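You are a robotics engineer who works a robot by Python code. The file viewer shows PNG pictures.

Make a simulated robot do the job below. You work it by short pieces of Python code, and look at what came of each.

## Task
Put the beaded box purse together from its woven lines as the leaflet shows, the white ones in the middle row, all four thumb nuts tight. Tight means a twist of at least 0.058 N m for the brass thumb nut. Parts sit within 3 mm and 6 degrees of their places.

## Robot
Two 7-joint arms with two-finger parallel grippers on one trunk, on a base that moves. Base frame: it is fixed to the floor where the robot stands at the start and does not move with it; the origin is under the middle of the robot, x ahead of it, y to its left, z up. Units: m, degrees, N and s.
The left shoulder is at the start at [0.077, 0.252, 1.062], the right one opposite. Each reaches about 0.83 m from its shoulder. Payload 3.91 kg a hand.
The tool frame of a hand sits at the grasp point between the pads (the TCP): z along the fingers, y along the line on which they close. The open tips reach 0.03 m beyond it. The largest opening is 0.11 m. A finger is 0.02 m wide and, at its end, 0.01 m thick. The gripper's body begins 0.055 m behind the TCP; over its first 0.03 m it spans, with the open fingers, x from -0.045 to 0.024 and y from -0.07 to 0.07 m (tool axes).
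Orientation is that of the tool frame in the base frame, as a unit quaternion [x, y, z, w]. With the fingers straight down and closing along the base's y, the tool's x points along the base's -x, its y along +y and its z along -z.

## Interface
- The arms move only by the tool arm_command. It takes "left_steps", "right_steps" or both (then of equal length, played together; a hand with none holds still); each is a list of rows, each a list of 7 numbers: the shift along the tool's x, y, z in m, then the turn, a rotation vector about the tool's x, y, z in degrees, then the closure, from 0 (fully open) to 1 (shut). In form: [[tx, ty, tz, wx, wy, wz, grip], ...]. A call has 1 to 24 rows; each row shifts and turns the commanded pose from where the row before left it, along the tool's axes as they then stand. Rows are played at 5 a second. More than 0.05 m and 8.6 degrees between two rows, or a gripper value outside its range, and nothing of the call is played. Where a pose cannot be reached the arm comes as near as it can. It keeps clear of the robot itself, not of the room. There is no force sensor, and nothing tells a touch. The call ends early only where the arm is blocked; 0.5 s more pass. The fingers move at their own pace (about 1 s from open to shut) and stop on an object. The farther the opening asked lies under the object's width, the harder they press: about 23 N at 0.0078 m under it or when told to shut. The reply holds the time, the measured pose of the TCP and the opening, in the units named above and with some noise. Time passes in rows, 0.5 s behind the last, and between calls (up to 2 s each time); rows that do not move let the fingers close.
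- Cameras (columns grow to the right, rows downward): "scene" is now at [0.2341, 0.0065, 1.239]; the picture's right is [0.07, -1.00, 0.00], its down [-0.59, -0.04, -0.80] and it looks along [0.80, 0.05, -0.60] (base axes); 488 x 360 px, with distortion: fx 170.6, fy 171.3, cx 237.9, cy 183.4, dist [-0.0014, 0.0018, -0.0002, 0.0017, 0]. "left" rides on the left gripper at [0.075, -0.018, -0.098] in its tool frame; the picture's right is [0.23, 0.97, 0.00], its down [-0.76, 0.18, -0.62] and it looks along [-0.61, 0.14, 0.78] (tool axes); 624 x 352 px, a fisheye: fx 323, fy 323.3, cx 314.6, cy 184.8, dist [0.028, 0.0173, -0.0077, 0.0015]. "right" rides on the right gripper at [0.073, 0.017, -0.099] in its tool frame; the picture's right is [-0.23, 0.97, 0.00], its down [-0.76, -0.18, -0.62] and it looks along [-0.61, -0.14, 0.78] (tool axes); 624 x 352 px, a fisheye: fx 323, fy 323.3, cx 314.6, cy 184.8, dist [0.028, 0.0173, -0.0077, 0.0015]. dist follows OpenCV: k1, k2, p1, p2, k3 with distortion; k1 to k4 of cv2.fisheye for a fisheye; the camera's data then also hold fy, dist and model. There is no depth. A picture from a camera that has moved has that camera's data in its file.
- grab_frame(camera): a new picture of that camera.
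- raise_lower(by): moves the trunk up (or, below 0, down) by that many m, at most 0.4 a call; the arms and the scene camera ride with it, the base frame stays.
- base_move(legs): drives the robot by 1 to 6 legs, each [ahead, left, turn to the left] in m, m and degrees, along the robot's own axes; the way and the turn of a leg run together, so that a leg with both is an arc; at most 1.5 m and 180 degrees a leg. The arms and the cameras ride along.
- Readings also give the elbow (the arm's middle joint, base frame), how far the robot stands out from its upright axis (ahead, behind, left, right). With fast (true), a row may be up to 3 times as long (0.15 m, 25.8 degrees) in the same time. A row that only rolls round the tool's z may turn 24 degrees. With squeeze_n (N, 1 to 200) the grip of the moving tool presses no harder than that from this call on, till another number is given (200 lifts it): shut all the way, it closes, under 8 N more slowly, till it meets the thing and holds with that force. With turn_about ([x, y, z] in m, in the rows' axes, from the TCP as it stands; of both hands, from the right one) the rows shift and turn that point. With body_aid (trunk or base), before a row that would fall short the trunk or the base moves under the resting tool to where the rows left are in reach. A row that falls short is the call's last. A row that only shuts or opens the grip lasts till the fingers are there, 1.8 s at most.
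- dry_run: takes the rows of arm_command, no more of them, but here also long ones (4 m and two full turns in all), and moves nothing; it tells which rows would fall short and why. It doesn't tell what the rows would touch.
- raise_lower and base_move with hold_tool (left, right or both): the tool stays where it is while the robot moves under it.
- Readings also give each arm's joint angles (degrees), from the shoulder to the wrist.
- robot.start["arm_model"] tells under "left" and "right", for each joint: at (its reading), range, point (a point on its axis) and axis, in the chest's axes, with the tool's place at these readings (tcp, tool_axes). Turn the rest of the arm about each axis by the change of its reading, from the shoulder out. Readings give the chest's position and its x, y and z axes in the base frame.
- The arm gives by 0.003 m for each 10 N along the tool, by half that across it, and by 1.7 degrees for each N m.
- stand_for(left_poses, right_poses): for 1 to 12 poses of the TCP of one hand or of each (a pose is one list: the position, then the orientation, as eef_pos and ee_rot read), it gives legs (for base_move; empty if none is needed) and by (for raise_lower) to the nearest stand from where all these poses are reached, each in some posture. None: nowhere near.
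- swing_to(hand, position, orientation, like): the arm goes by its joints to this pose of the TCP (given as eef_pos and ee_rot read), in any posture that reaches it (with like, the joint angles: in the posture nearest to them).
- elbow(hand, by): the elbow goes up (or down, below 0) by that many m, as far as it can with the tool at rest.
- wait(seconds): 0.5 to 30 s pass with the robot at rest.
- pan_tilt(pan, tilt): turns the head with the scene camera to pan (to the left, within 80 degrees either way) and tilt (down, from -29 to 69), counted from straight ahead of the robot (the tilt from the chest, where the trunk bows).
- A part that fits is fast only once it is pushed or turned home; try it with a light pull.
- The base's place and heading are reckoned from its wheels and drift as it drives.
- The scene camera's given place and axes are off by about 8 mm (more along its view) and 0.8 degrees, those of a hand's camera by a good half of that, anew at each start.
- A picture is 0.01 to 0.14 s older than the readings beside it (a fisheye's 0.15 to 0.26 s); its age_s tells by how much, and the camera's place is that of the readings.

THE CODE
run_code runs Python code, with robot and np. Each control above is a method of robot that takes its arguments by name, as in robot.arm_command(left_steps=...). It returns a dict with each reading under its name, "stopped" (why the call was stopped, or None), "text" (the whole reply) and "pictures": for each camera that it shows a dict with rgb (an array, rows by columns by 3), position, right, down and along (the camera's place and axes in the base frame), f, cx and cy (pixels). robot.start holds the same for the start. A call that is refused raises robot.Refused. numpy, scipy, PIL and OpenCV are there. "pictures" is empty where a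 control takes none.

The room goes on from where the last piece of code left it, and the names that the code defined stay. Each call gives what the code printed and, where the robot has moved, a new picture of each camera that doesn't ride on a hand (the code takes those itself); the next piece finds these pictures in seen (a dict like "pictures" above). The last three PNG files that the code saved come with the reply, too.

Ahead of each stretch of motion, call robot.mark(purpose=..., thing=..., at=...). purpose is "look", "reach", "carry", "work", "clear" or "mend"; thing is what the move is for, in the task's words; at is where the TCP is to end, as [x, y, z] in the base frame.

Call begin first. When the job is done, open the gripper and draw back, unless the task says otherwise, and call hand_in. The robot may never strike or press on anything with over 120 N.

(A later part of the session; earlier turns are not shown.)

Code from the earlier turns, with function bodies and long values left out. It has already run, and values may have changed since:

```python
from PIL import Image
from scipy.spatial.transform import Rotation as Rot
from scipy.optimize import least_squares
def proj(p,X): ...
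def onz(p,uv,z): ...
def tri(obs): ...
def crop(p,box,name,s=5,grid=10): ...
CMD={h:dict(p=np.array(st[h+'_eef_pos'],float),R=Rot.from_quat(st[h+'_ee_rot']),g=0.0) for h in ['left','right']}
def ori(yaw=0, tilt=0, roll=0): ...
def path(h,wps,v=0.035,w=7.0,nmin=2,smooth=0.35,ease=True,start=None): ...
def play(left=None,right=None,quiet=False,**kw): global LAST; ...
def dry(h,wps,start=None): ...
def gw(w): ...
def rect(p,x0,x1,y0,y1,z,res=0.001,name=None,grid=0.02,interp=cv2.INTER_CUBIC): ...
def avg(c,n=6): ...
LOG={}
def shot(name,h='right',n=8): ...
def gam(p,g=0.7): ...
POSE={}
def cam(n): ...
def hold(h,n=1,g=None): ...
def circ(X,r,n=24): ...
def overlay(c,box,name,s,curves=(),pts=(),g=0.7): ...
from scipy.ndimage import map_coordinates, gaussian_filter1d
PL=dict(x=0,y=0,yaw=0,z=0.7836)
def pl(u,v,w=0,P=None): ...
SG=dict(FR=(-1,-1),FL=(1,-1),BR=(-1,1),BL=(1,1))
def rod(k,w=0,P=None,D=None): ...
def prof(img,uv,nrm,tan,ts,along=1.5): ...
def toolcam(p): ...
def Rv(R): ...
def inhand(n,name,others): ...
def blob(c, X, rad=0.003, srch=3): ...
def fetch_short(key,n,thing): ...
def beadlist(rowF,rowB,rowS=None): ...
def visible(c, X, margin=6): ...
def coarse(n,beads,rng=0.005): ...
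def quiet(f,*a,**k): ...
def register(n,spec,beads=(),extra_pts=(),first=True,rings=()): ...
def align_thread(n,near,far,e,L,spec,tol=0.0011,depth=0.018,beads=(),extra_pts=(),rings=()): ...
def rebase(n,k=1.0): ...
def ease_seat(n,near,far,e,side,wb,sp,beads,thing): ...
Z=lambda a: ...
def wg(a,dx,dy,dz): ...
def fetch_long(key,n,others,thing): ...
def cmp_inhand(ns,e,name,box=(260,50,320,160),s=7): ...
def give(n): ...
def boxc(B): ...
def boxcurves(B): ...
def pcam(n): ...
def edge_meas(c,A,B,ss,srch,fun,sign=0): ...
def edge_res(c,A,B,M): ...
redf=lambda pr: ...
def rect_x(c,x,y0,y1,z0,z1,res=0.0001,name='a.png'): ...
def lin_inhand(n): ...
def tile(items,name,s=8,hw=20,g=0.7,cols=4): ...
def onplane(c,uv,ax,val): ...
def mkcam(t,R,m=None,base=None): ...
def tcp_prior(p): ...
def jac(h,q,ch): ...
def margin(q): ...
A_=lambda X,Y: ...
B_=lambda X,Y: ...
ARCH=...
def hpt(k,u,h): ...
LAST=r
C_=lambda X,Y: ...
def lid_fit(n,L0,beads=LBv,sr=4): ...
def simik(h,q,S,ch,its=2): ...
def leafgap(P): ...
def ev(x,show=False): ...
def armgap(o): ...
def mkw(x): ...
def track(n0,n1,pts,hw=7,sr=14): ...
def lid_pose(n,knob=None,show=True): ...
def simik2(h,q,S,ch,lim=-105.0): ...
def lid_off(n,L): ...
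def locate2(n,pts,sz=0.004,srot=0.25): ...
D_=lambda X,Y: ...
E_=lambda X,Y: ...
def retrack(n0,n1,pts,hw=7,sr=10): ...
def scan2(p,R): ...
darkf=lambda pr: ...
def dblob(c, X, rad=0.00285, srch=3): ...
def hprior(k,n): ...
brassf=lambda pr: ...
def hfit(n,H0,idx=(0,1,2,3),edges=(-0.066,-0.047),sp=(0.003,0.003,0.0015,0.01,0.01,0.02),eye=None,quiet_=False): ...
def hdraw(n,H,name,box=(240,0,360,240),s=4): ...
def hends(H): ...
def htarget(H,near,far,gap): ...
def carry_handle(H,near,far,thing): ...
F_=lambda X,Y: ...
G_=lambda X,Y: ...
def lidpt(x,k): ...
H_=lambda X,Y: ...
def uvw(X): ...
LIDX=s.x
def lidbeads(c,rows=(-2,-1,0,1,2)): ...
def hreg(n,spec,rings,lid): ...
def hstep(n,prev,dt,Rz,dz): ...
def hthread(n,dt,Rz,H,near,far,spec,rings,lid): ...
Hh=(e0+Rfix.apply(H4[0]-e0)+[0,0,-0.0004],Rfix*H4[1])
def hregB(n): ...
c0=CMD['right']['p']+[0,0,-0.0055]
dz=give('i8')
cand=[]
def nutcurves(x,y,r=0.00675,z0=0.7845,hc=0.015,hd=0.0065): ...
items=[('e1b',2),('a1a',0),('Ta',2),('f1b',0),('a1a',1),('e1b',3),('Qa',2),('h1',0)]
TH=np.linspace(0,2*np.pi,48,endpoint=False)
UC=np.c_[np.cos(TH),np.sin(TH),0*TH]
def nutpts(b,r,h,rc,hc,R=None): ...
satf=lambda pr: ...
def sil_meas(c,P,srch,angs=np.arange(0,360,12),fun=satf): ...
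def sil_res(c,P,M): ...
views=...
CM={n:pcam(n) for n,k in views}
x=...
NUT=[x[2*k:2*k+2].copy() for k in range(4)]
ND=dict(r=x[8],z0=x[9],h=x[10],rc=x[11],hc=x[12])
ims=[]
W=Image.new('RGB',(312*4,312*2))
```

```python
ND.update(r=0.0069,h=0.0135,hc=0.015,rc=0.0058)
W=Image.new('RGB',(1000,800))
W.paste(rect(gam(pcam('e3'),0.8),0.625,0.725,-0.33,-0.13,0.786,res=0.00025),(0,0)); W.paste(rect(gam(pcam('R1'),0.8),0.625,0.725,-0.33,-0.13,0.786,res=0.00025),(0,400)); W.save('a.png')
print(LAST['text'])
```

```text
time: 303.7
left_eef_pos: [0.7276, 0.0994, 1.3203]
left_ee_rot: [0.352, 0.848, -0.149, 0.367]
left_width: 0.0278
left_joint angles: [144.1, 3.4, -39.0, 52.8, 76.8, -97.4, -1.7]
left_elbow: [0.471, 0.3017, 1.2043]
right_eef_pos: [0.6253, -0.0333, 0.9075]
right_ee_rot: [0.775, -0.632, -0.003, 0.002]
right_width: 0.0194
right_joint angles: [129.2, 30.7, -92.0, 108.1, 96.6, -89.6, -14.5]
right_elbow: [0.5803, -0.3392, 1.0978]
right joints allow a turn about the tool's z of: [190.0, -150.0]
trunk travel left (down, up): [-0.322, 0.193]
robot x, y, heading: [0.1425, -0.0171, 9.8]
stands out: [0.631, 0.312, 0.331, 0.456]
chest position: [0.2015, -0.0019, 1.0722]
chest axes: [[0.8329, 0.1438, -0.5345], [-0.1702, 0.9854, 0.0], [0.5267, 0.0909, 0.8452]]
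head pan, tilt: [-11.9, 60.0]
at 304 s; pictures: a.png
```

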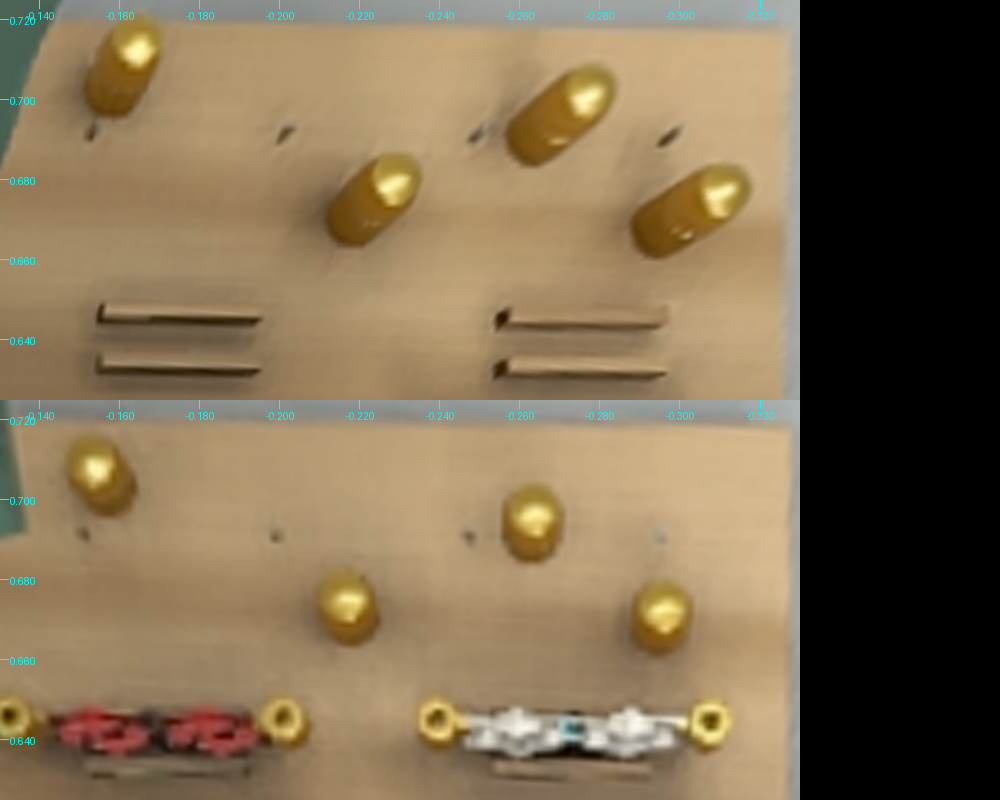

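```python
def nut_tool(n,b0,angs=np.arange(0,360,12),sz=0.0008,srs=(6,2.5,1.5),draw=None):
    # b0: bottom centre in tool frame (tool z points down)
    tc=toolcam(LOG[n]); Rn=Rot.from_euler('x',180,degrees=True); b=np.array(b0,float)
    P=lambda b:nutpts(b,ND['r'],ND['h'],ND['rc'],ND['hc'],Rn)
    for sr in srs:
        M=sil_meas(tc,P(b),sr,angs); s=least_squares(lambda b:np.r_[sil_res(tc,P(b),M)/0.5,(b[2]-b0[2])/sz],b,x_scale=1e-3,loss='soft_l1'); b=s.x
    print(n,'nut bottom in tool',np.round(b*1e3,2),'rms',round(np.sqrt((s.fun**2).mean())*0.5,2),len(M))
    if draw: ndraw(n,b,draw)
    return b
def ndraw(n,b,name,box=(255,75,355,175),s=8,extra=()):
    return overlay(toolcam(LOG[n]),box,name,s,[circ(b,ND['r']),circ(b-[0,0,ND['h']],ND['r']),circ(b-[0,0,ND['hc']],ND['rc'])],list(extra),g=0.7)
def nprior(n,k):
    t,R=tcp_prior(LOG[n]); t=t+(t-LOG[n]['cmd']['p'])*0.5; return R.inv().apply(np.r_[NUT[k],0.786]-t)
def yawR(R): return np.degrees(np.arctan2(*(-R.apply([1,0,0]))[[1,0]]))
def ypath(wps,y0,v=0.03,w=8.0,smooth=0.25):
    # wps: (pos,yaw,grip) with unwrapped yaw
    out=[]; p,y,g=CMD['right']['p'],y0,CMD['right']['g']
    for p2,y2,g2 in wps:
        p2=p if p2 is None else np.array(p2,float); y2=y if y2 is None else y2; g2=g if g2 is None else g2; k=max(1,int(np.ceil(abs(y2-y)/120)))
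        out+=[(p+(p2-p)*i/k,ori(y+(y2-y)*i/k),g+(g2-g)*i/k) for i in range(1,k+1)]; p,y,g=p2,y2,g2
    return out
YAW=yawR(CMD['right']['R']); print(YAW)
gN=np.r_[NUT[2]+[0.002,-0.001],0.8205]; c0=CMD['right']['p'].copy(); uh=pl(1,0)-pl(0,0)
a=c0-uh*0.036+[0,0,0.010]; b=gN+[0,0,0.045]
wps=ypath([(a,None,None),(a+(b-a)*[0.65,0.65,0.2],YAW+50,gw(0.024)),(b,170,None),(gN+[0,0,0.018],None,None),(gN,None,None)],YAW)
dry('right',wps); robot.mark(purpose='reach',thing='first thumb nut',at=gN.tolist())
r=play(right=path('right',wps,v=0.026,w=8.2,smooth=0.25)); YAW=170; p=shot('n0'); b=nut_tool('n0',nprior('n0',2),draw='a.png'); print(nprior('n0',2))
SC_n=avg('scene',12); crop(gam(SC_n,0.6),(195,125,295,215),'b.png',11)
```

```text
101.3482457127958
every row is in reach
right pos [ 0.6684 -0.2202  0.8202] err mm [-3.5 -1.2 -0.3] deg [-0.1   0.12  0.36] w 0.0235 q [120.5, 58.3, -96.2, 111.5, 86.2, -83.2, -107.1]
t 307.0 stopped None chest [0.2007, -0.0023, 1.0715]
n0 nut bottom in tool [-0.28 -1.67 36.86] rms 0.56 26
[ 0.0017 -0.0018  0.0343]
scene pos sd mm [0. 0. 0.] img sd 0.7182836905245747
at 307 s; pictures: scene, a.png, b.png
```

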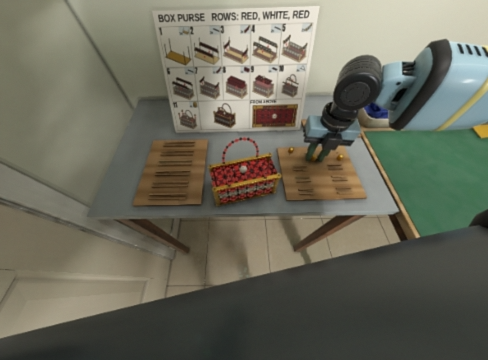

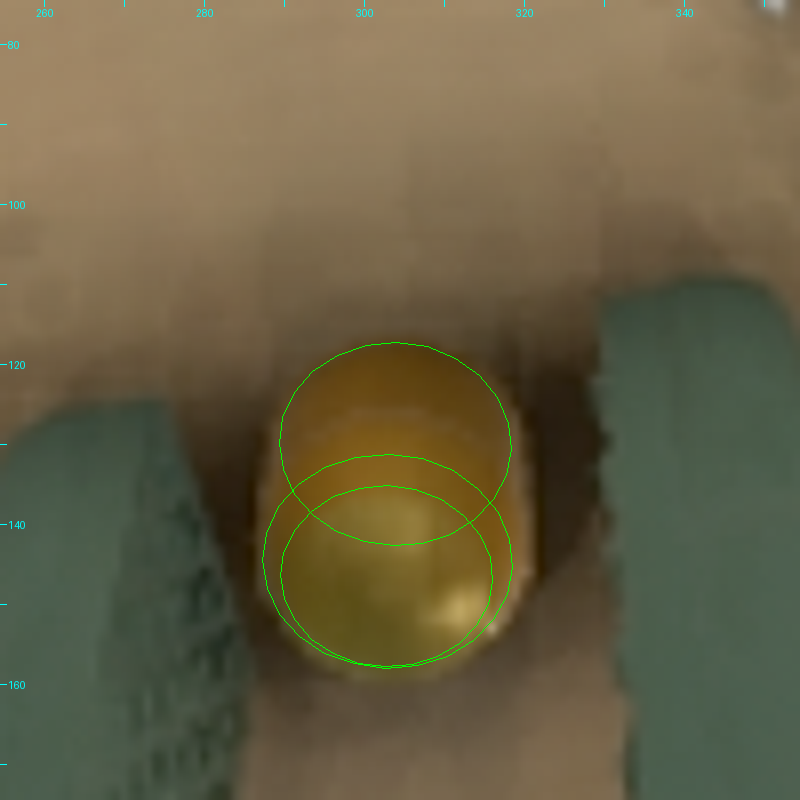

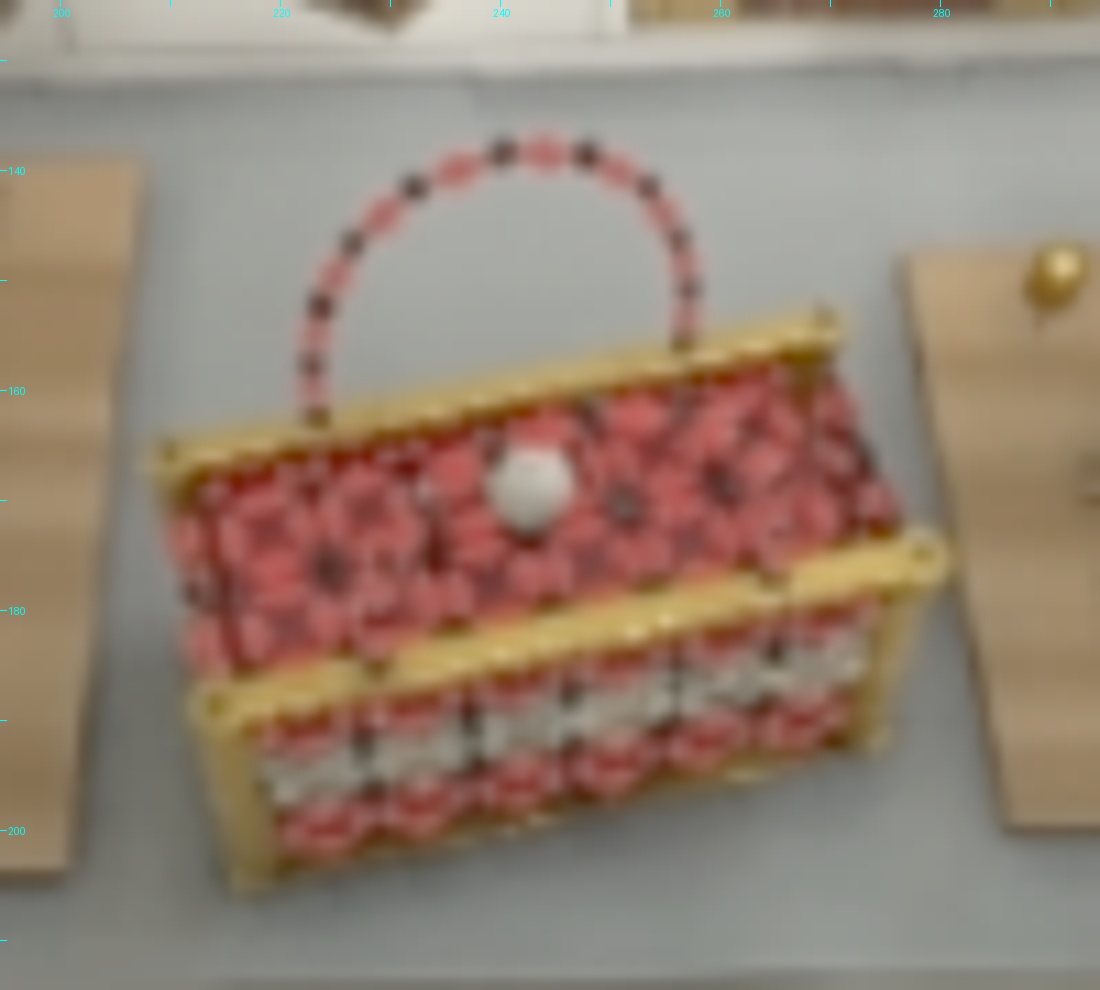

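```python
R=CMD['right']['R']; c0=CMD['right']['p']+R.apply([0.0002,-0.0009,0])
r=play(right=[(c0,R,gw(0.021)),(c0,R,1.0)]); p=shot('n1'); give('n1')
robot.mark(purpose='carry',thing='first thumb nut',at=(rod('FR',0.0835)+[0,0,0.034]).tolist())
r=play(right=hold('right',1)+path('right',[(c0+[0,0,0.018],None,None)],v=0.009)); p=shot('n2')
W=Image.new('RGB',(1400,700))
for k,n in enumerate(('n1','n2')): W.paste(crop(gam(LOG[n],0.6),(270,100,340,170),'a.png',10),(700*k,0))
W.save('a.png')
```

```text
right pos [ 0.6679 -0.2189  0.8204] err mm [-4.4 -0.7 -0.1] deg [-0.1   0.12  0.24] w 0.0136 q [120.4, 58.1, -96.1, 111.2, 86.2, -83.2, -107.1]
t 307.7 stopped None chest [0.2008, -0.0024, 1.0715]
n1 d(tool) [-3.3  1.2  0.3] rot(tool) [-0.19 -0.1  -0.32]
right pos [ 0.6691 -0.2171  0.8395] err mm [-3.2  1.1  1. ] deg [-0.1   0.12  0.36] w 0.0136 q [121.9, 58.3, -94.8, 111.7, 87.8, -85.4, -107.0]
t 309.1 stopped None chest [0.2008, -0.0024, 1.0715]
at 309 s; pictures: scene, a.png
```

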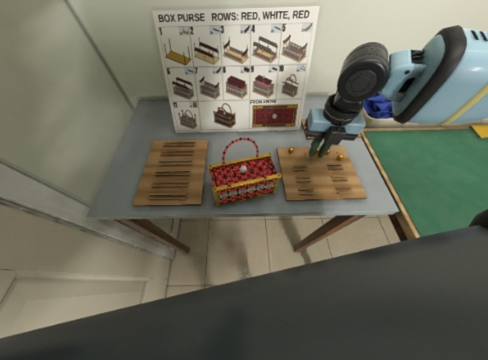

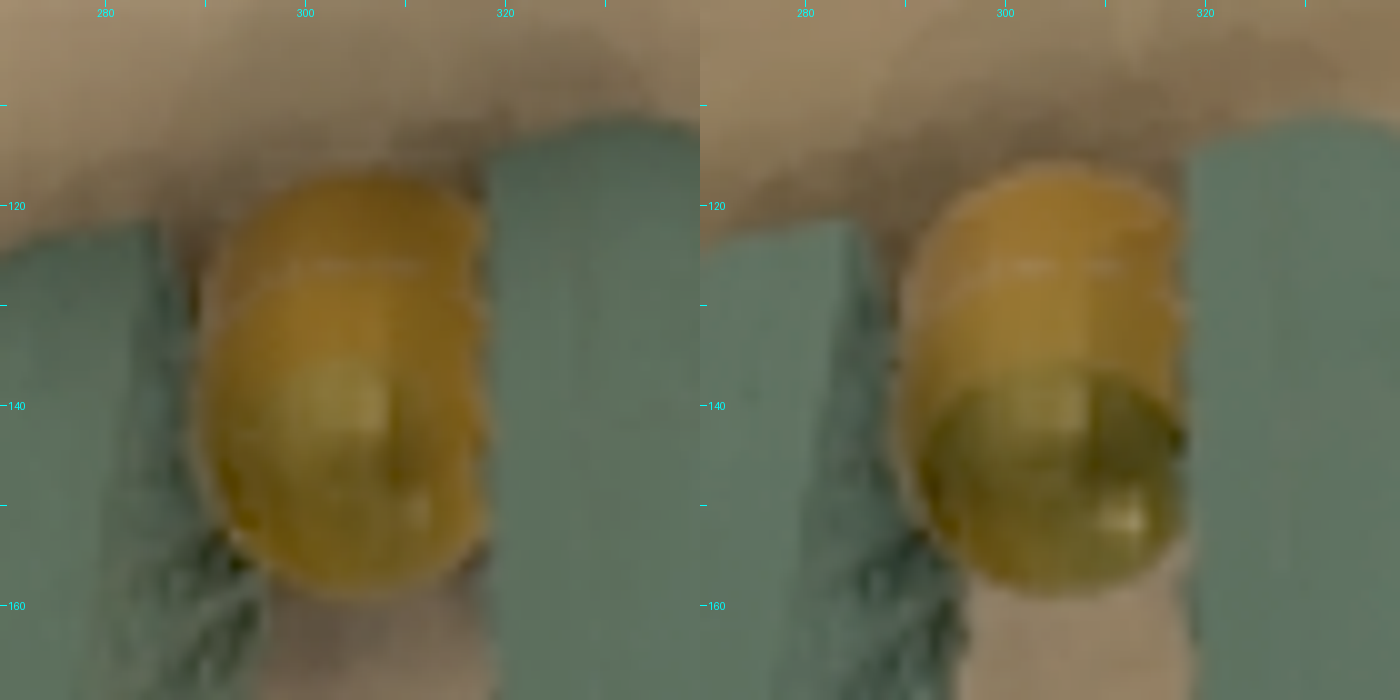

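```python
tc=toolcam(LOG['n2']); print(onz(tc,np.array([[305.3,137.4]]),0.0345-0.0073), onz(tc,np.array([[306.5,115.7]]),0.034),onz(tc,np.array([[305,159.]]),0.0205))
NB=np.array([0.0003,-0.0002,0.0345])
def carry_nut(k,yaw,thing,gap=0.015,comp=(0.003,-0.0005),via=None):
    global YAW
    t=rod(k,0.0835+gap)-ori(yaw).apply(NB)+[*comp,0]; c0=CMD['right']['p'].copy(); d=t-c0; d[2]=0
    robot.mark(purpose='carry',thing=thing,at=(t-[0,0,gap]).tolist())
    if via is None:
        w1=c0+d*0.25; w1[2]=0.905; w2=c0+d*0.85; w2[2]=t[2]+0.008; W_=[(w1,YAW+(yaw-YAW)*0.35,None),(w2,YAW+(yaw-YAW)*0.95,None),(t,yaw,None)]
    else: W_=[(v,YAW+(yaw-YAW)*f_,None) for v,f_ in via]+[(t,yaw,None)]
    wps=ypath(W_,YAW); dry('right',wps); r=play(right=path('right',wps,v=0.026,w=8.2,smooth=0.25)); YAW=yaw
    print([l for l in r['text'].split('\n') if 'joints allow' in l]); return r
r=carry_nut('FR',240,'first thumb nut'); p=shot('n3')
overlay(pcam('n3'),(100,0,500,250),'a.png',3,[circ(rod(k,0.075),0.006) for k in SG],[rod(k,0.0835) for k in SG]+[x for k,x in lidbeads(None)],g=0.7)
overlay(pcam('n3'),(270,70,340,170),'b.png',10,[circ(rod('FR',0.075),0.006)],[rod('FR',0.0835)],g=0.6)
```

```text
[[ 0.0011 -0.0004  0.0272]] [[0.0083 0.0018 0.034 ]] [[-0.0059 -0.002   0.0205]]
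every row is in reach
right pos [ 0.571  -0.0854  0.9156] err mm [-3.9  1.5 -1. ] deg [0.18 0.37 0.26] w 0.0136 q [128.8, 41.0, -87.7, 124.2, 97.9, -92.6, -147.0]
t 311.8 stopped None chest [0.2022, -0.0022, 1.0681]
["right joints allow a turn about the tool's z of: [320.0, -20.0]"]
at 312 s; pictures: scene, a.png, b.png
```

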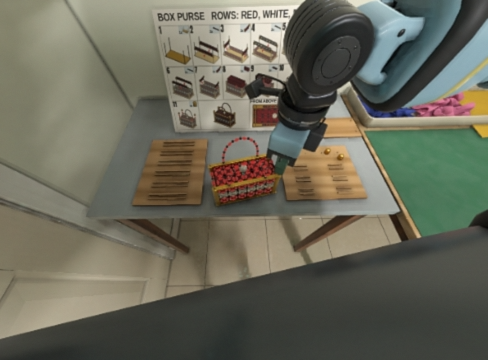

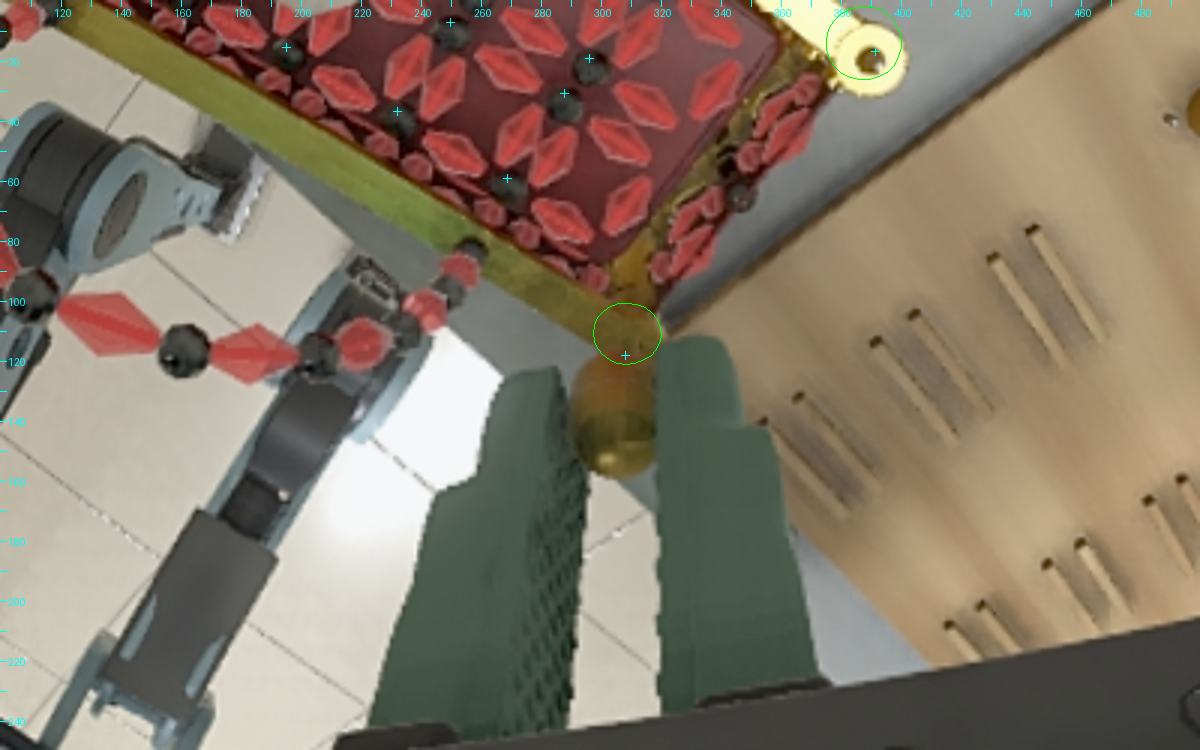

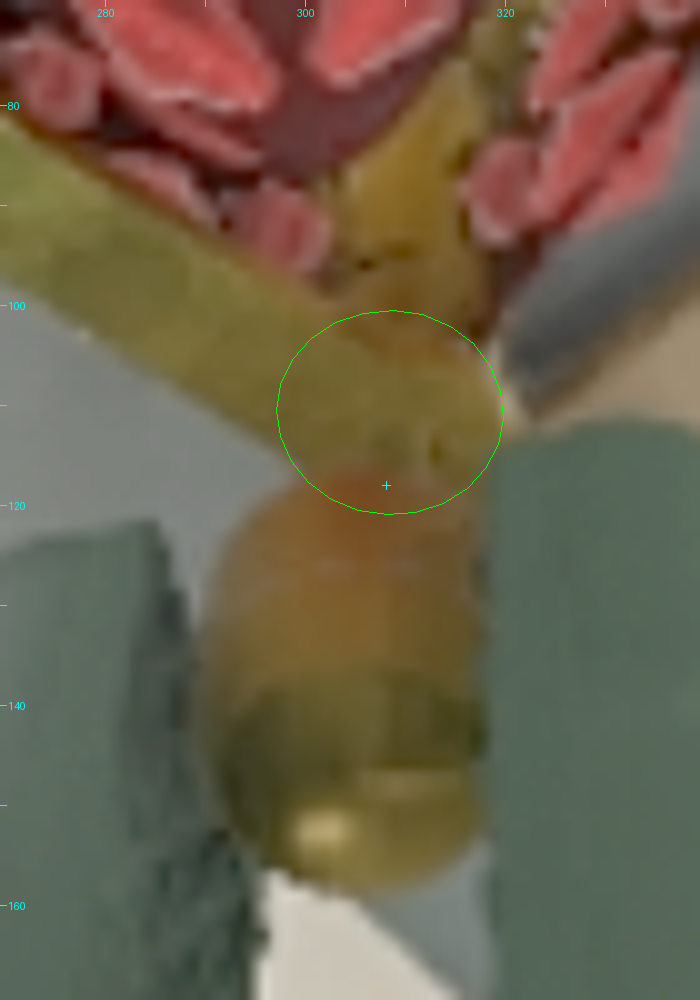

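```python
NB=np.array([0.0009,-0.0002,0.0345])
from matplotlib.path import Path as MPath
```

```text
Traceback (most recent call last):
  File "code194", line 2, in <module>
    from matplotlib.path import Path as MPath
ModuleNotFoundError: No module named 'matplotlib'
at 312 s; pictures: none, as the robot has not moved
```

```python
NB=np.array([0.0009,-0.0002,0.0345])
def fingermask(uv,m=7):
    u,v=uv
    if not(m<u<624-m and m<v<352): return False
    if v>np.interp(u,[90,300,525,600],[265,242,200,150])-m-4: return False
    if v>108-m and np.interp(v,[105,122,160,245],[280,258,238,215])-m<u<np.interp(v,[105,140,235],[348,362,382])+m: return False
    return True
def occluders():
    O=[(pl(0.0015,-0.0007,0.0865),0.0098)]
    for v in (-0.032,0.032):
        A=np.array(ARCH)
        for s_ in np.linspace(0,10,41): O.append((pl(np.interp(s_,range(11),A[:,0]),v,0.075+np.interp(s_,range(11),A[:,1])),0.004))
        for u in np.linspace(-0.075,0.075,31): O.append((pl(u,v,0.0735),0.004))
    for k in NUTON: O.append((rod(k,0.083),0.009))
    return O
NUTON=[]
def feats():
    F=[(lidpt(LIDX,k),0.003,1.0,('lid',k)) for k,x in lidbeads(None)]
    F+=[(pl(u,0,0.0685),0.003,1.5,('short',u)) for u in (-0.075,0.075)]
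    return F
def preg(n,sr=6,verbose=True,sz=0.0015):
    p=LOG[n]; t0,R0_=tcp_prior(p); O=occluders(); OC=np.array([o[0] for o in O]); OR=np.array([o[1] for o in O])
    if n not in POSE: POSE[n]=(t0,R0_)
    for it,s_ in enumerate((sr,2.5,1.5)):
        c=cam(n); pts=[]
        for X,rad,sg_,nm in feats():
            if not fingermask(proj(c,X)[0]): continue
            d=X-c['position']; L=np.linalg.norm(d); d/=L; tt=(OC-c['position'])@d; dist=np.linalg.norm(OC-c['position']-tt[:,None]*d,axis=1)
            if ((tt<L-0.002)&(dist<OR+0.0022)).any(): continue
            pts.append((X,dblob(c,X,rad,srch=s_),sg_))
        if len(pts)<2: print('few points',len(pts)); return None
        def pose(x): return t0+x[:3],Rot.from_rotvec(x[3:])*R0_
        def f(x):
            c=mkcam(*pose(x),base=p); e=np.concatenate([(proj(c,X)[0]-uv)/(0.6*sg_) for X,uv,sg_ in pts]); e=np.sign(e)*np.sqrt(2*(np.sqrt(1+e*e)-1))
            return np.r_[e,x[:2]/0.005,x[2]/sz,x[3:5]/np.radians(.15),x[5]/np.radians(3)]
        s=least_squares(f,np.r_[POSE[n][0]-t0,(POSE[n][1]*R0_.inv()).as_rotvec()],x_scale=1e-3); POSE[n]=pose(s.x)
    sd=np.sqrt(np.diag(np.linalg.inv(s.jac.T@s.jac))); c=cam(n); e=np.array([proj(c,X)[0]-uv for X,uv,_ in pts])
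    if verbose: print(n,len(pts),'pts rms %.2f'%np.sqrt((e**2).mean()),'shift',np.round(s.x[:3]*1e3,1),'yaw %.2f'%np.degrees(s.x[5]),'sd',np.round(sd[:3]*1e3,2),round(np.degrees(sd[5]),2))
    LOG[n]['pts']=pts; LOG[n]['dyaw']=np.degrees(s.x[5]); return POSE[n]
def noff(n,k):
    t,R=POSE[n]; b=t+R.apply(NB); d=rod(k,0.0835)-b; print('  rod tip - nut bottom mm',np.round(d*1e3,2),'nut bottom w %.1f'%((b[2]-PL['z'])*1e3)); return d
def pdraw(n,name,box=(100,0,500,250),s=3):
    c=cam(n); im=overlay(c,box,name,s,[circ(rod(k,0.075),0.006) for k in SG],[rod(k,0.0835) for k in SG]+[x[0] for x in LOG[n].get('pts',[])],g=0.7); return im
preg('n3'); d=noff('n3','FR'); pdraw('n3','a.png',(180,0,420,170),5)
```

```text
n3 7 pts rms 0.77 shift [1.4 1.3 1.6] yaw 0.02 sd [0.44 0.23 0.86] 0.4
  rod tip - nut bottom mm [ -1.75  -2.47 -16.1 ] nut bottom w 99.6
at 312 s; pictures: a.png
```

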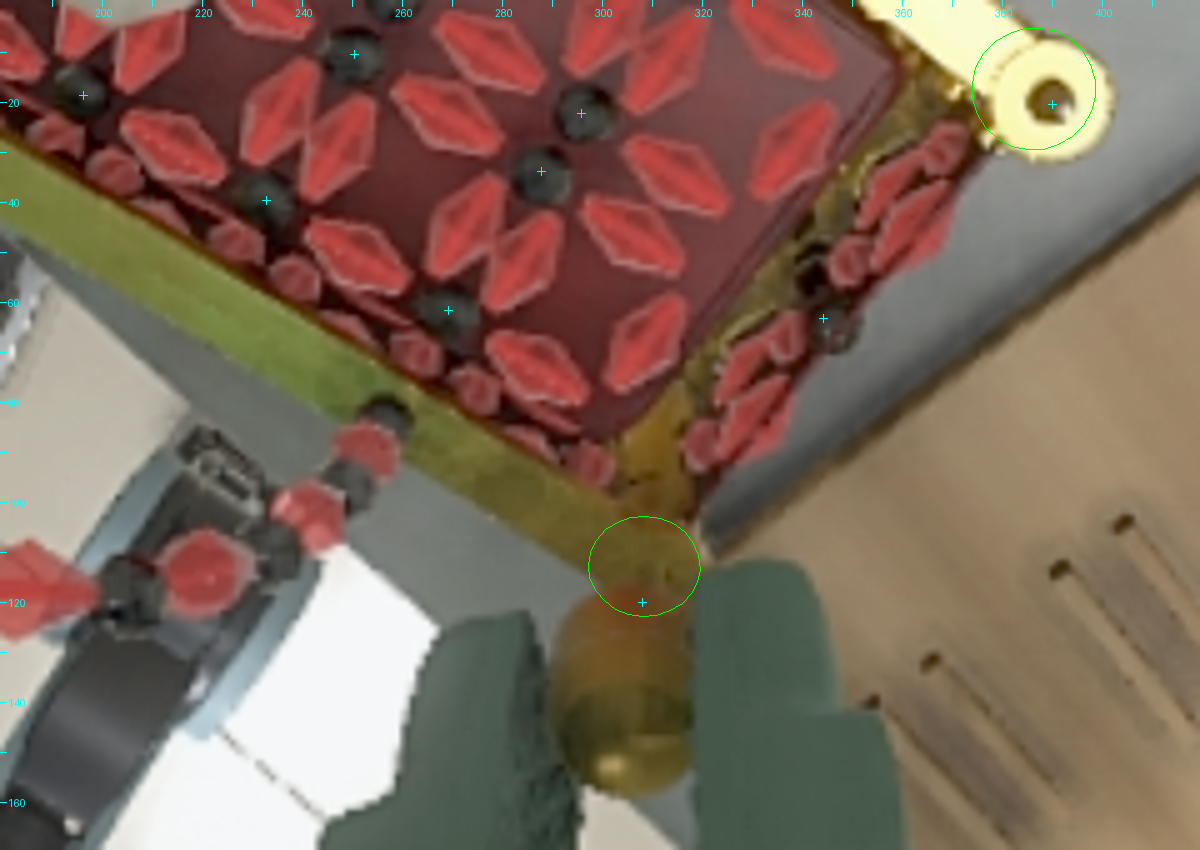

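```python
tile([(LOG['n3'],(390,20)),(LOG['n3'],(346,65)),(LOG['i9'],(424,20)),(LOG['i9'],(285,38)),(LOG['i9'],(353,20)),(LOG['h10'],(285,38)),(LOG['h10'],(168,70)),(LOG['h10'],(226,52)),(LOG['i5'],(410,20)),(LOG['i5'],(424,215)),(LOG['l14'],(470,35)),(LOG['l14'],(205,175))],'a.png',g=0.8)
```

```text
at 312 s; pictures: a.png
```

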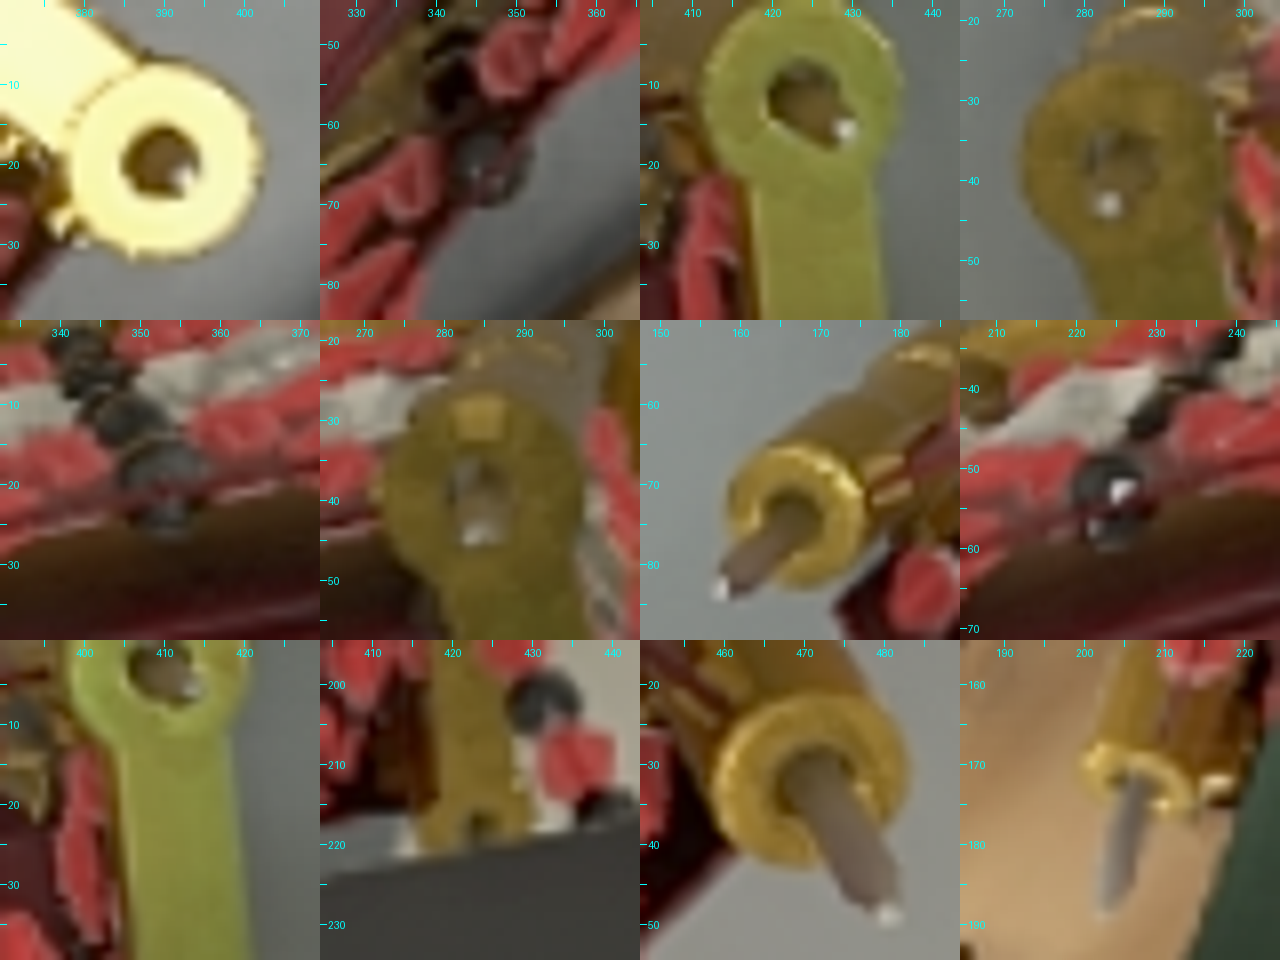

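```python
shot('n3b','right')
crop(gam(LOG['n3b'],0.7),(0,0,624,352),'a.png',2,grid=20)
pdraw('n3','b.png',box=(200,0,450,180),s=5)
```

```text
at 312 s; pictures: a.png, b.png
```

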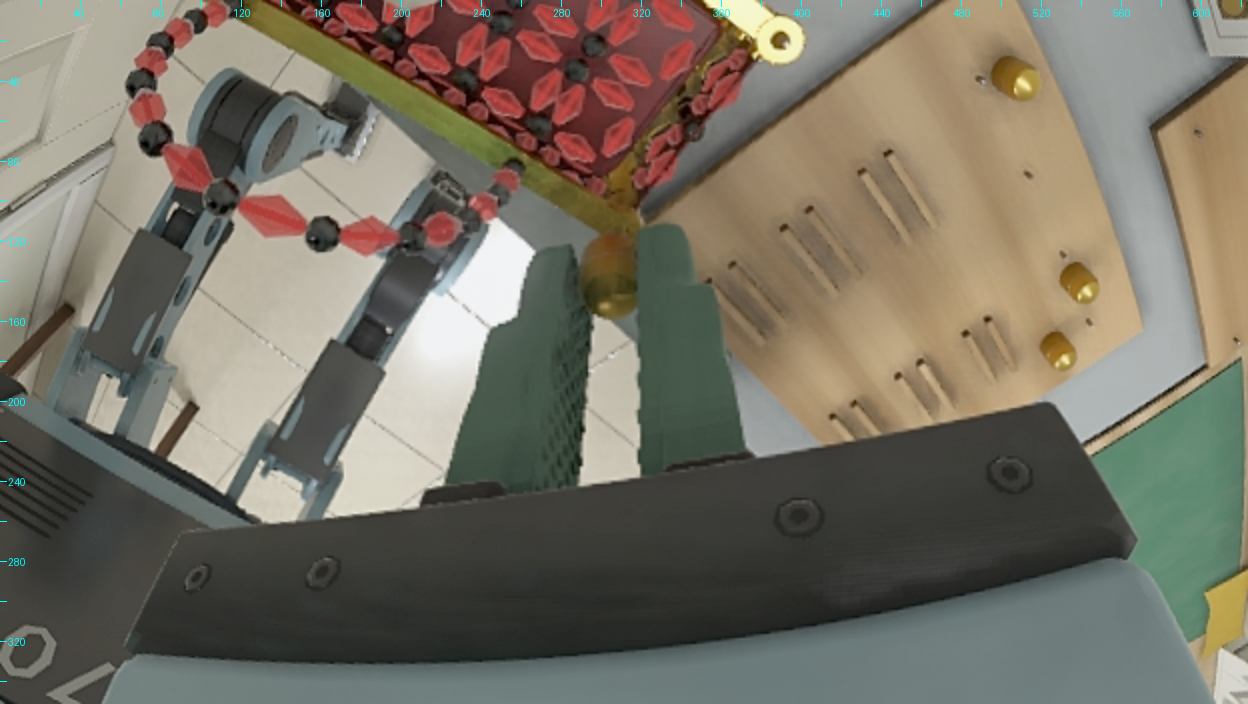

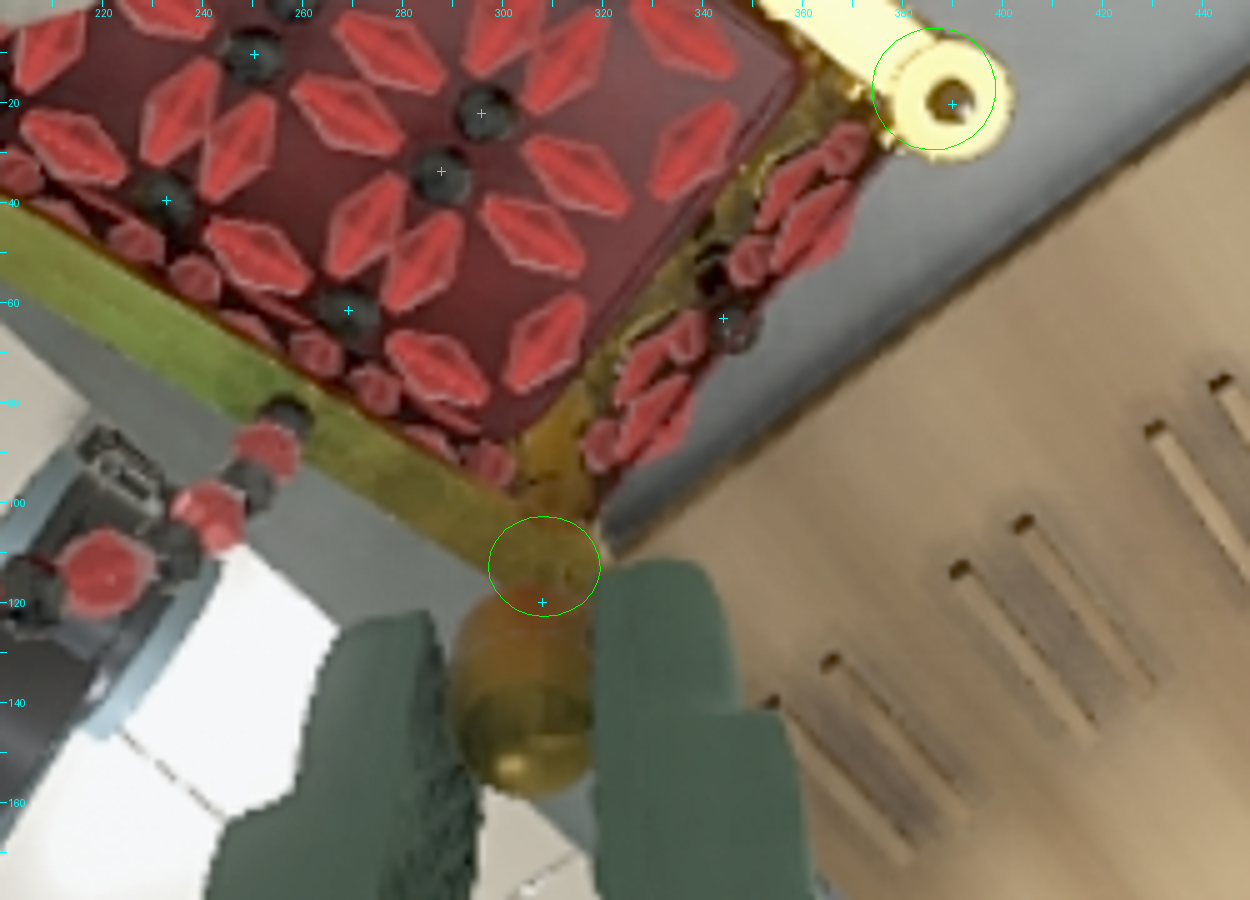

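```python
shot('n3c','right',n=24)
p=LOG['n3c']
box=(285,90,335,140)
a=p['rgb'][box[1]:box[3],box[0]:box[2]].astype(float)
q=dict(p); b=p['rgb'].astype(float); lo,hi=35,110
q['rgb']=np.clip((b-lo)/(hi-lo)*255,0,255).astype(np.uint8)
crop(q,box,'a.png',18,grid=5)
crop(gam(p,1.0),(365,0,415,50),'b.png',16,grid=5)
print(p['rgb'][112:118,308:318,0])
```

```text
[[63 62 64 70 74 73 68 67 69 69]
 [57 58 60 69 74 65 67 69 68 69]
 [52 55 58 67 72 56 64 70 69 68]
 [56 54 57 64 68 49 57 66 67 65]
 [58 56 59 66 70 57 59 61 60 60]
 [62 62 63 68 71 64 60 58 57 57]]
at 312 s; pictures: a.png, b.png
```

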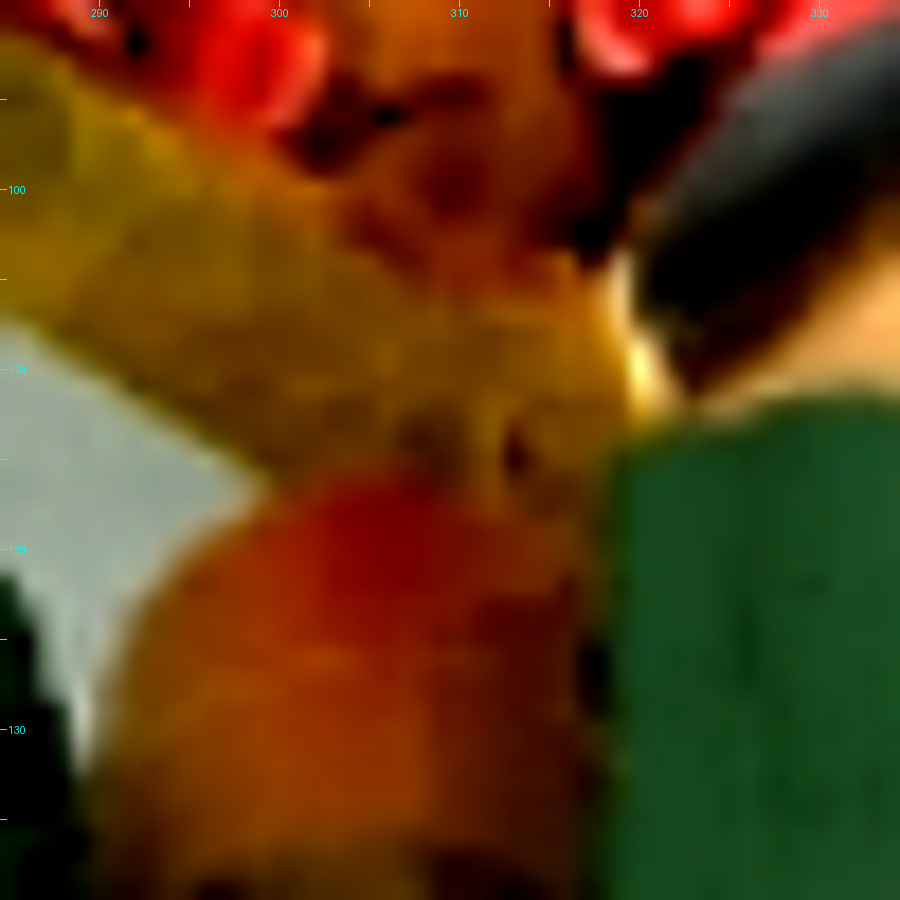

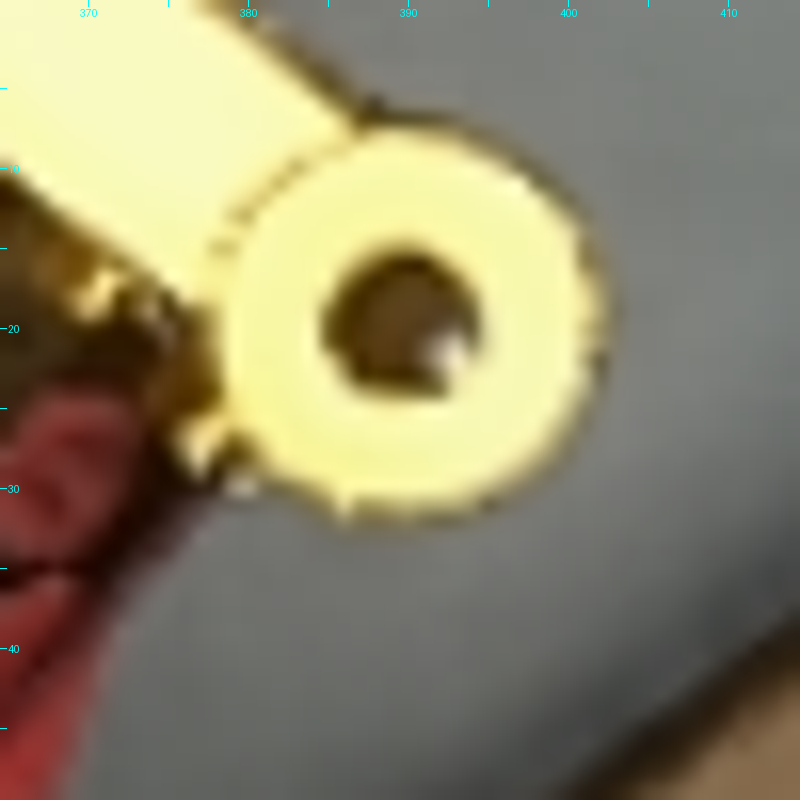

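```python
FO={'n3':[(('eye','BR'),(389.7,19.5),0.5),(('eye','FR'),(310.2,114.5),0.8),(('short',-1),(346.5,65.3),1.0),(('tip','BR'),(392.7,21.7),1.5)],
 'i9':[(('eye','FR'),(423.8,11),0.6),(('tip','FR'),(429.2,15.7),1.5),(('eye','BR'),(284.5,37.7),0.6),(('tip','BR'),(283,43),1.5),(('short',-1),(352.7,21),1.0)],
 'h10':[(('tip','FR'),(284,44.3),1.5),(('tip','BR'),(157.5,83.3),1.5),(('eye','BR'),(166.7,74),0.6),(('short',-1),(224,54),1.0)],
 'i5':[(('tip','FR'),(413.5,5.3),1.5),(('eye','FL'),(423.5,218),1.0)]}
def fpt(nm,z):
    if nm[0]=='eye': return rod(nm[1],z[0])
    if nm[0]=='tip': return rod(nm[1],z[1])
    return pl(nm[1]*0.075,0,z[2])
names=[n for n in ['n3','i9','h10','i5'] ]
for n in names:
    print(n,[ (k[2] if 0 else np.round(uvw(k[0]),0).tolist()) for k in LOG[n].get('pts',[])][:20])
```

```text
n3 [[-43.0, -22.0, 69.0], [-43.0, -4.0, 69.0], [-42.0, 3.0, 69.0], [-21.0, -22.0, 69.0], [-21.0, -4.0, 69.0], [1.0, -22.0, 69.0], [-75.0, 0.0, 68.0]]
i9 []
h10 []
i5 []
at 312 s; pictures: none, as the robot has not moved
```

```python
BO={}
for n in names:
    if n!='n3':
        sv=POSE.get(n); preg(n,sr=4)
    BO[n]=[]
    for X,uv,sg_ in LOG[n]['pts']:
        for k,Y in lidbeads(None):
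            if np.linalg.norm(X-Y)<1e-5: BO[n].append((k,uv))
def bundle(names,verbose=True):
    P0={n:tcp_prior(LOG[n]) for n in names}
    def un(x):
        L=x[:7]; z=x[7:10]; ps={n:(P0[n][0]+x[10+6*i:13+6*i],Rot.from_rotvec(x[13+6*i:16+6*i])*P0[n][1]) for i,n in enumerate(names)}
        return L,z,ps
    def f(x):
        L,z,ps=un(x); out=[]
        for i,n in enumerate(names):
            c=mkcam(*ps[n],base=LOG[n])
            for k,uv in BO[n]: out.append((proj(c,lidpt(L,k))[0]-uv)/0.5)
            for nm,uv,s in FO.get(n,[]): out.append((proj(c,fpt(nm,z))[0]-np.array(uv))/s)
            xx=x[10+6*i:16+6*i]; out.append(np.r_[xx[:2]/0.005,xx[2]/0.0012,xx[3:5]/np.radians(.2),xx[5]/np.radians(3)])
        out.append([(z[0]-0.075)/0.0007,(z[1]-0.083)/0.002,(z[2]-0.0685)/0.001,(L[2]-0.0693)/0.002])
        return np.concatenate(out)
    x0=np.r_[LIDX,0.075,0.083,0.0685,np.concatenate([np.r_[POSE[n][0]-P0[n][0],(POSE[n][1]*P0[n][1].inv()).as_rotvec()] for n in names])]
    s=least_squares(f,x0,x_scale=1e-3,loss='soft_l1'); sd=np.sqrt(np.diag(np.linalg.inv(s.jac.T@s.jac)))
    L,z,ps=un(s.x); print('L',np.round(L*1e3,2),'sd',np.round(sd[:7]*1e3,2),'z',np.round(z*1e3,2),np.round(sd[7:10]*1e3,2),'cost',s.cost)
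    for i,n in enumerate(names):
        c=mkcam(*ps[n],base=LOG[n]); xx=s.x[10+6*i:16+6*i]
        print(n,np.round(xx[:3]*1e3,1),np.round(np.degrees(xx[3:]),2),'lid rms %.2f'%np.sqrt(np.mean([(proj(c,lidpt(L,k))[0]-uv)**2 for k,uv in BO[n]])),len(BO[n]),[(nm,np.round(proj(c,fpt(nm,z))[0]-np.array(uv),1).tolist()) for nm,uv,s_ in FO.get(n,[])])
    return L,z,ps
L_,z_,ps_=bundle(names)
t,R=ps_['n3']; print(np.round((rod('FR',0.083)-(t+R.apply(NB)))*1e3,2))
```

```text
i9 12 pts rms 0.53 shift [-0.4  0.1  0.5] yaw 0.10 sd [0.23 0.32 0.6 ] 0.18
h10 5 pts rms 0.43 shift [ 0.4  0.2 -0.5] yaw 0.06 sd [0.41 0.66 1.09] 0.5
i5 12 pts rms 0.41 shift [-0.2 -0.8  0.9] yaw 0.15 sd [0.26 0.33 0.65] 0.19
L [ 2.17 -0.97 69.11 10.07 21.89 20.92  3.95] sd [0.48 0.33 0.82 4.37 0.14 0.15 0.08] z [74.8  83.94 69.  ] [0.55 1.01 0.88] cost 11.409597076521676
n3 [ 1.   2.2 -0.2] [0.   0.02 0.31] lid rms 0.13 6 [(('eye', 'BR'), [-0.4, -0.3]), (('eye', 'FR'), [-0.3, 0.3]), (('short', -1), [0.1, 0.0]), (('tip', 'BR'), [0.7, 0.9])]
i9 [-0.8  1.1 -0.3] [ 0.01 -0.03  0.1 ] lid rms 0.22 11 [(('eye', 'FR'), [-0.4, 0.5]), (('tip', 'FR'), [0.6, -1.0]), (('eye', 'BR'), [0.1, -0.2]), (('tip', 'BR'), [-0.2, -1.0]), (('short', -1), [0.2, -0.8])]
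h10 [-0.3  0.   0.2] [-0.05 -0.02  0.86] lid rms 0.23 4 [(('tip', 'FR'), [0.5, 0.0]), (('tip', 'BR'), [0.1, -1.6]), (('eye', 'BR'), [-1.8, 1.3]), (('short', -1), [0.5, -0.2])]
i5 [-0.6  0.4 -0. ] [-0.04 -0.02  0.16] lid rms 0.14 11 [(('tip', 'FR'), [0.7, -0.7]), (('eye', 'FL'), [-0.2, -1.0])]
[ -1.33  -3.36 -14.82]
at 312 s; pictures: none, as the robot has not moved
```

```python
LIDX=L_.copy(); POSE['n3']=ps_['n3']
c0=CMD['right']['p'].copy(); t=c0+[-0.0013,-0.0034,-0.0118]
robot.mark(purpose='carry',thing='thumb nut',at=(t-[0,0,0.004]).tolist())
r=play(right=path('right',[(c0+[-0.0013,-0.0034,-0.006],None,None),(t,None,None)],v=0.006))
shot('n4','right'); preg('n4'); noff('n4','FR'); give('n4'); pdraw('n4','a.png',box=(200,0,450,180),s=5)
```

```text
right pos [ 0.5693 -0.0891  0.9055] err mm [-4.3  1.2  0.7] deg [-0.13  0.45  0.41] w 0.0136 q [127.7, 41.5, -88.4, 125.1, 96.4, -92.0, -146.8]
t 312.9 stopped None chest [0.2022, -0.002, 1.0681]
n4 6 pts rms 0.25 shift [0.2 1.9 0.8] yaw 0.52 sd [0.37 0.2  0.75] 0.32
  rod tip - nut bottom mm [ 0.39  0.29 -4.62] nut bottom w 88.1
n4 d(tool) [-0.2 -4.  -0.9] rot(tool) [ 0.26 -0.33 -0.35]
at 313 s; pictures: scene, a.png
```

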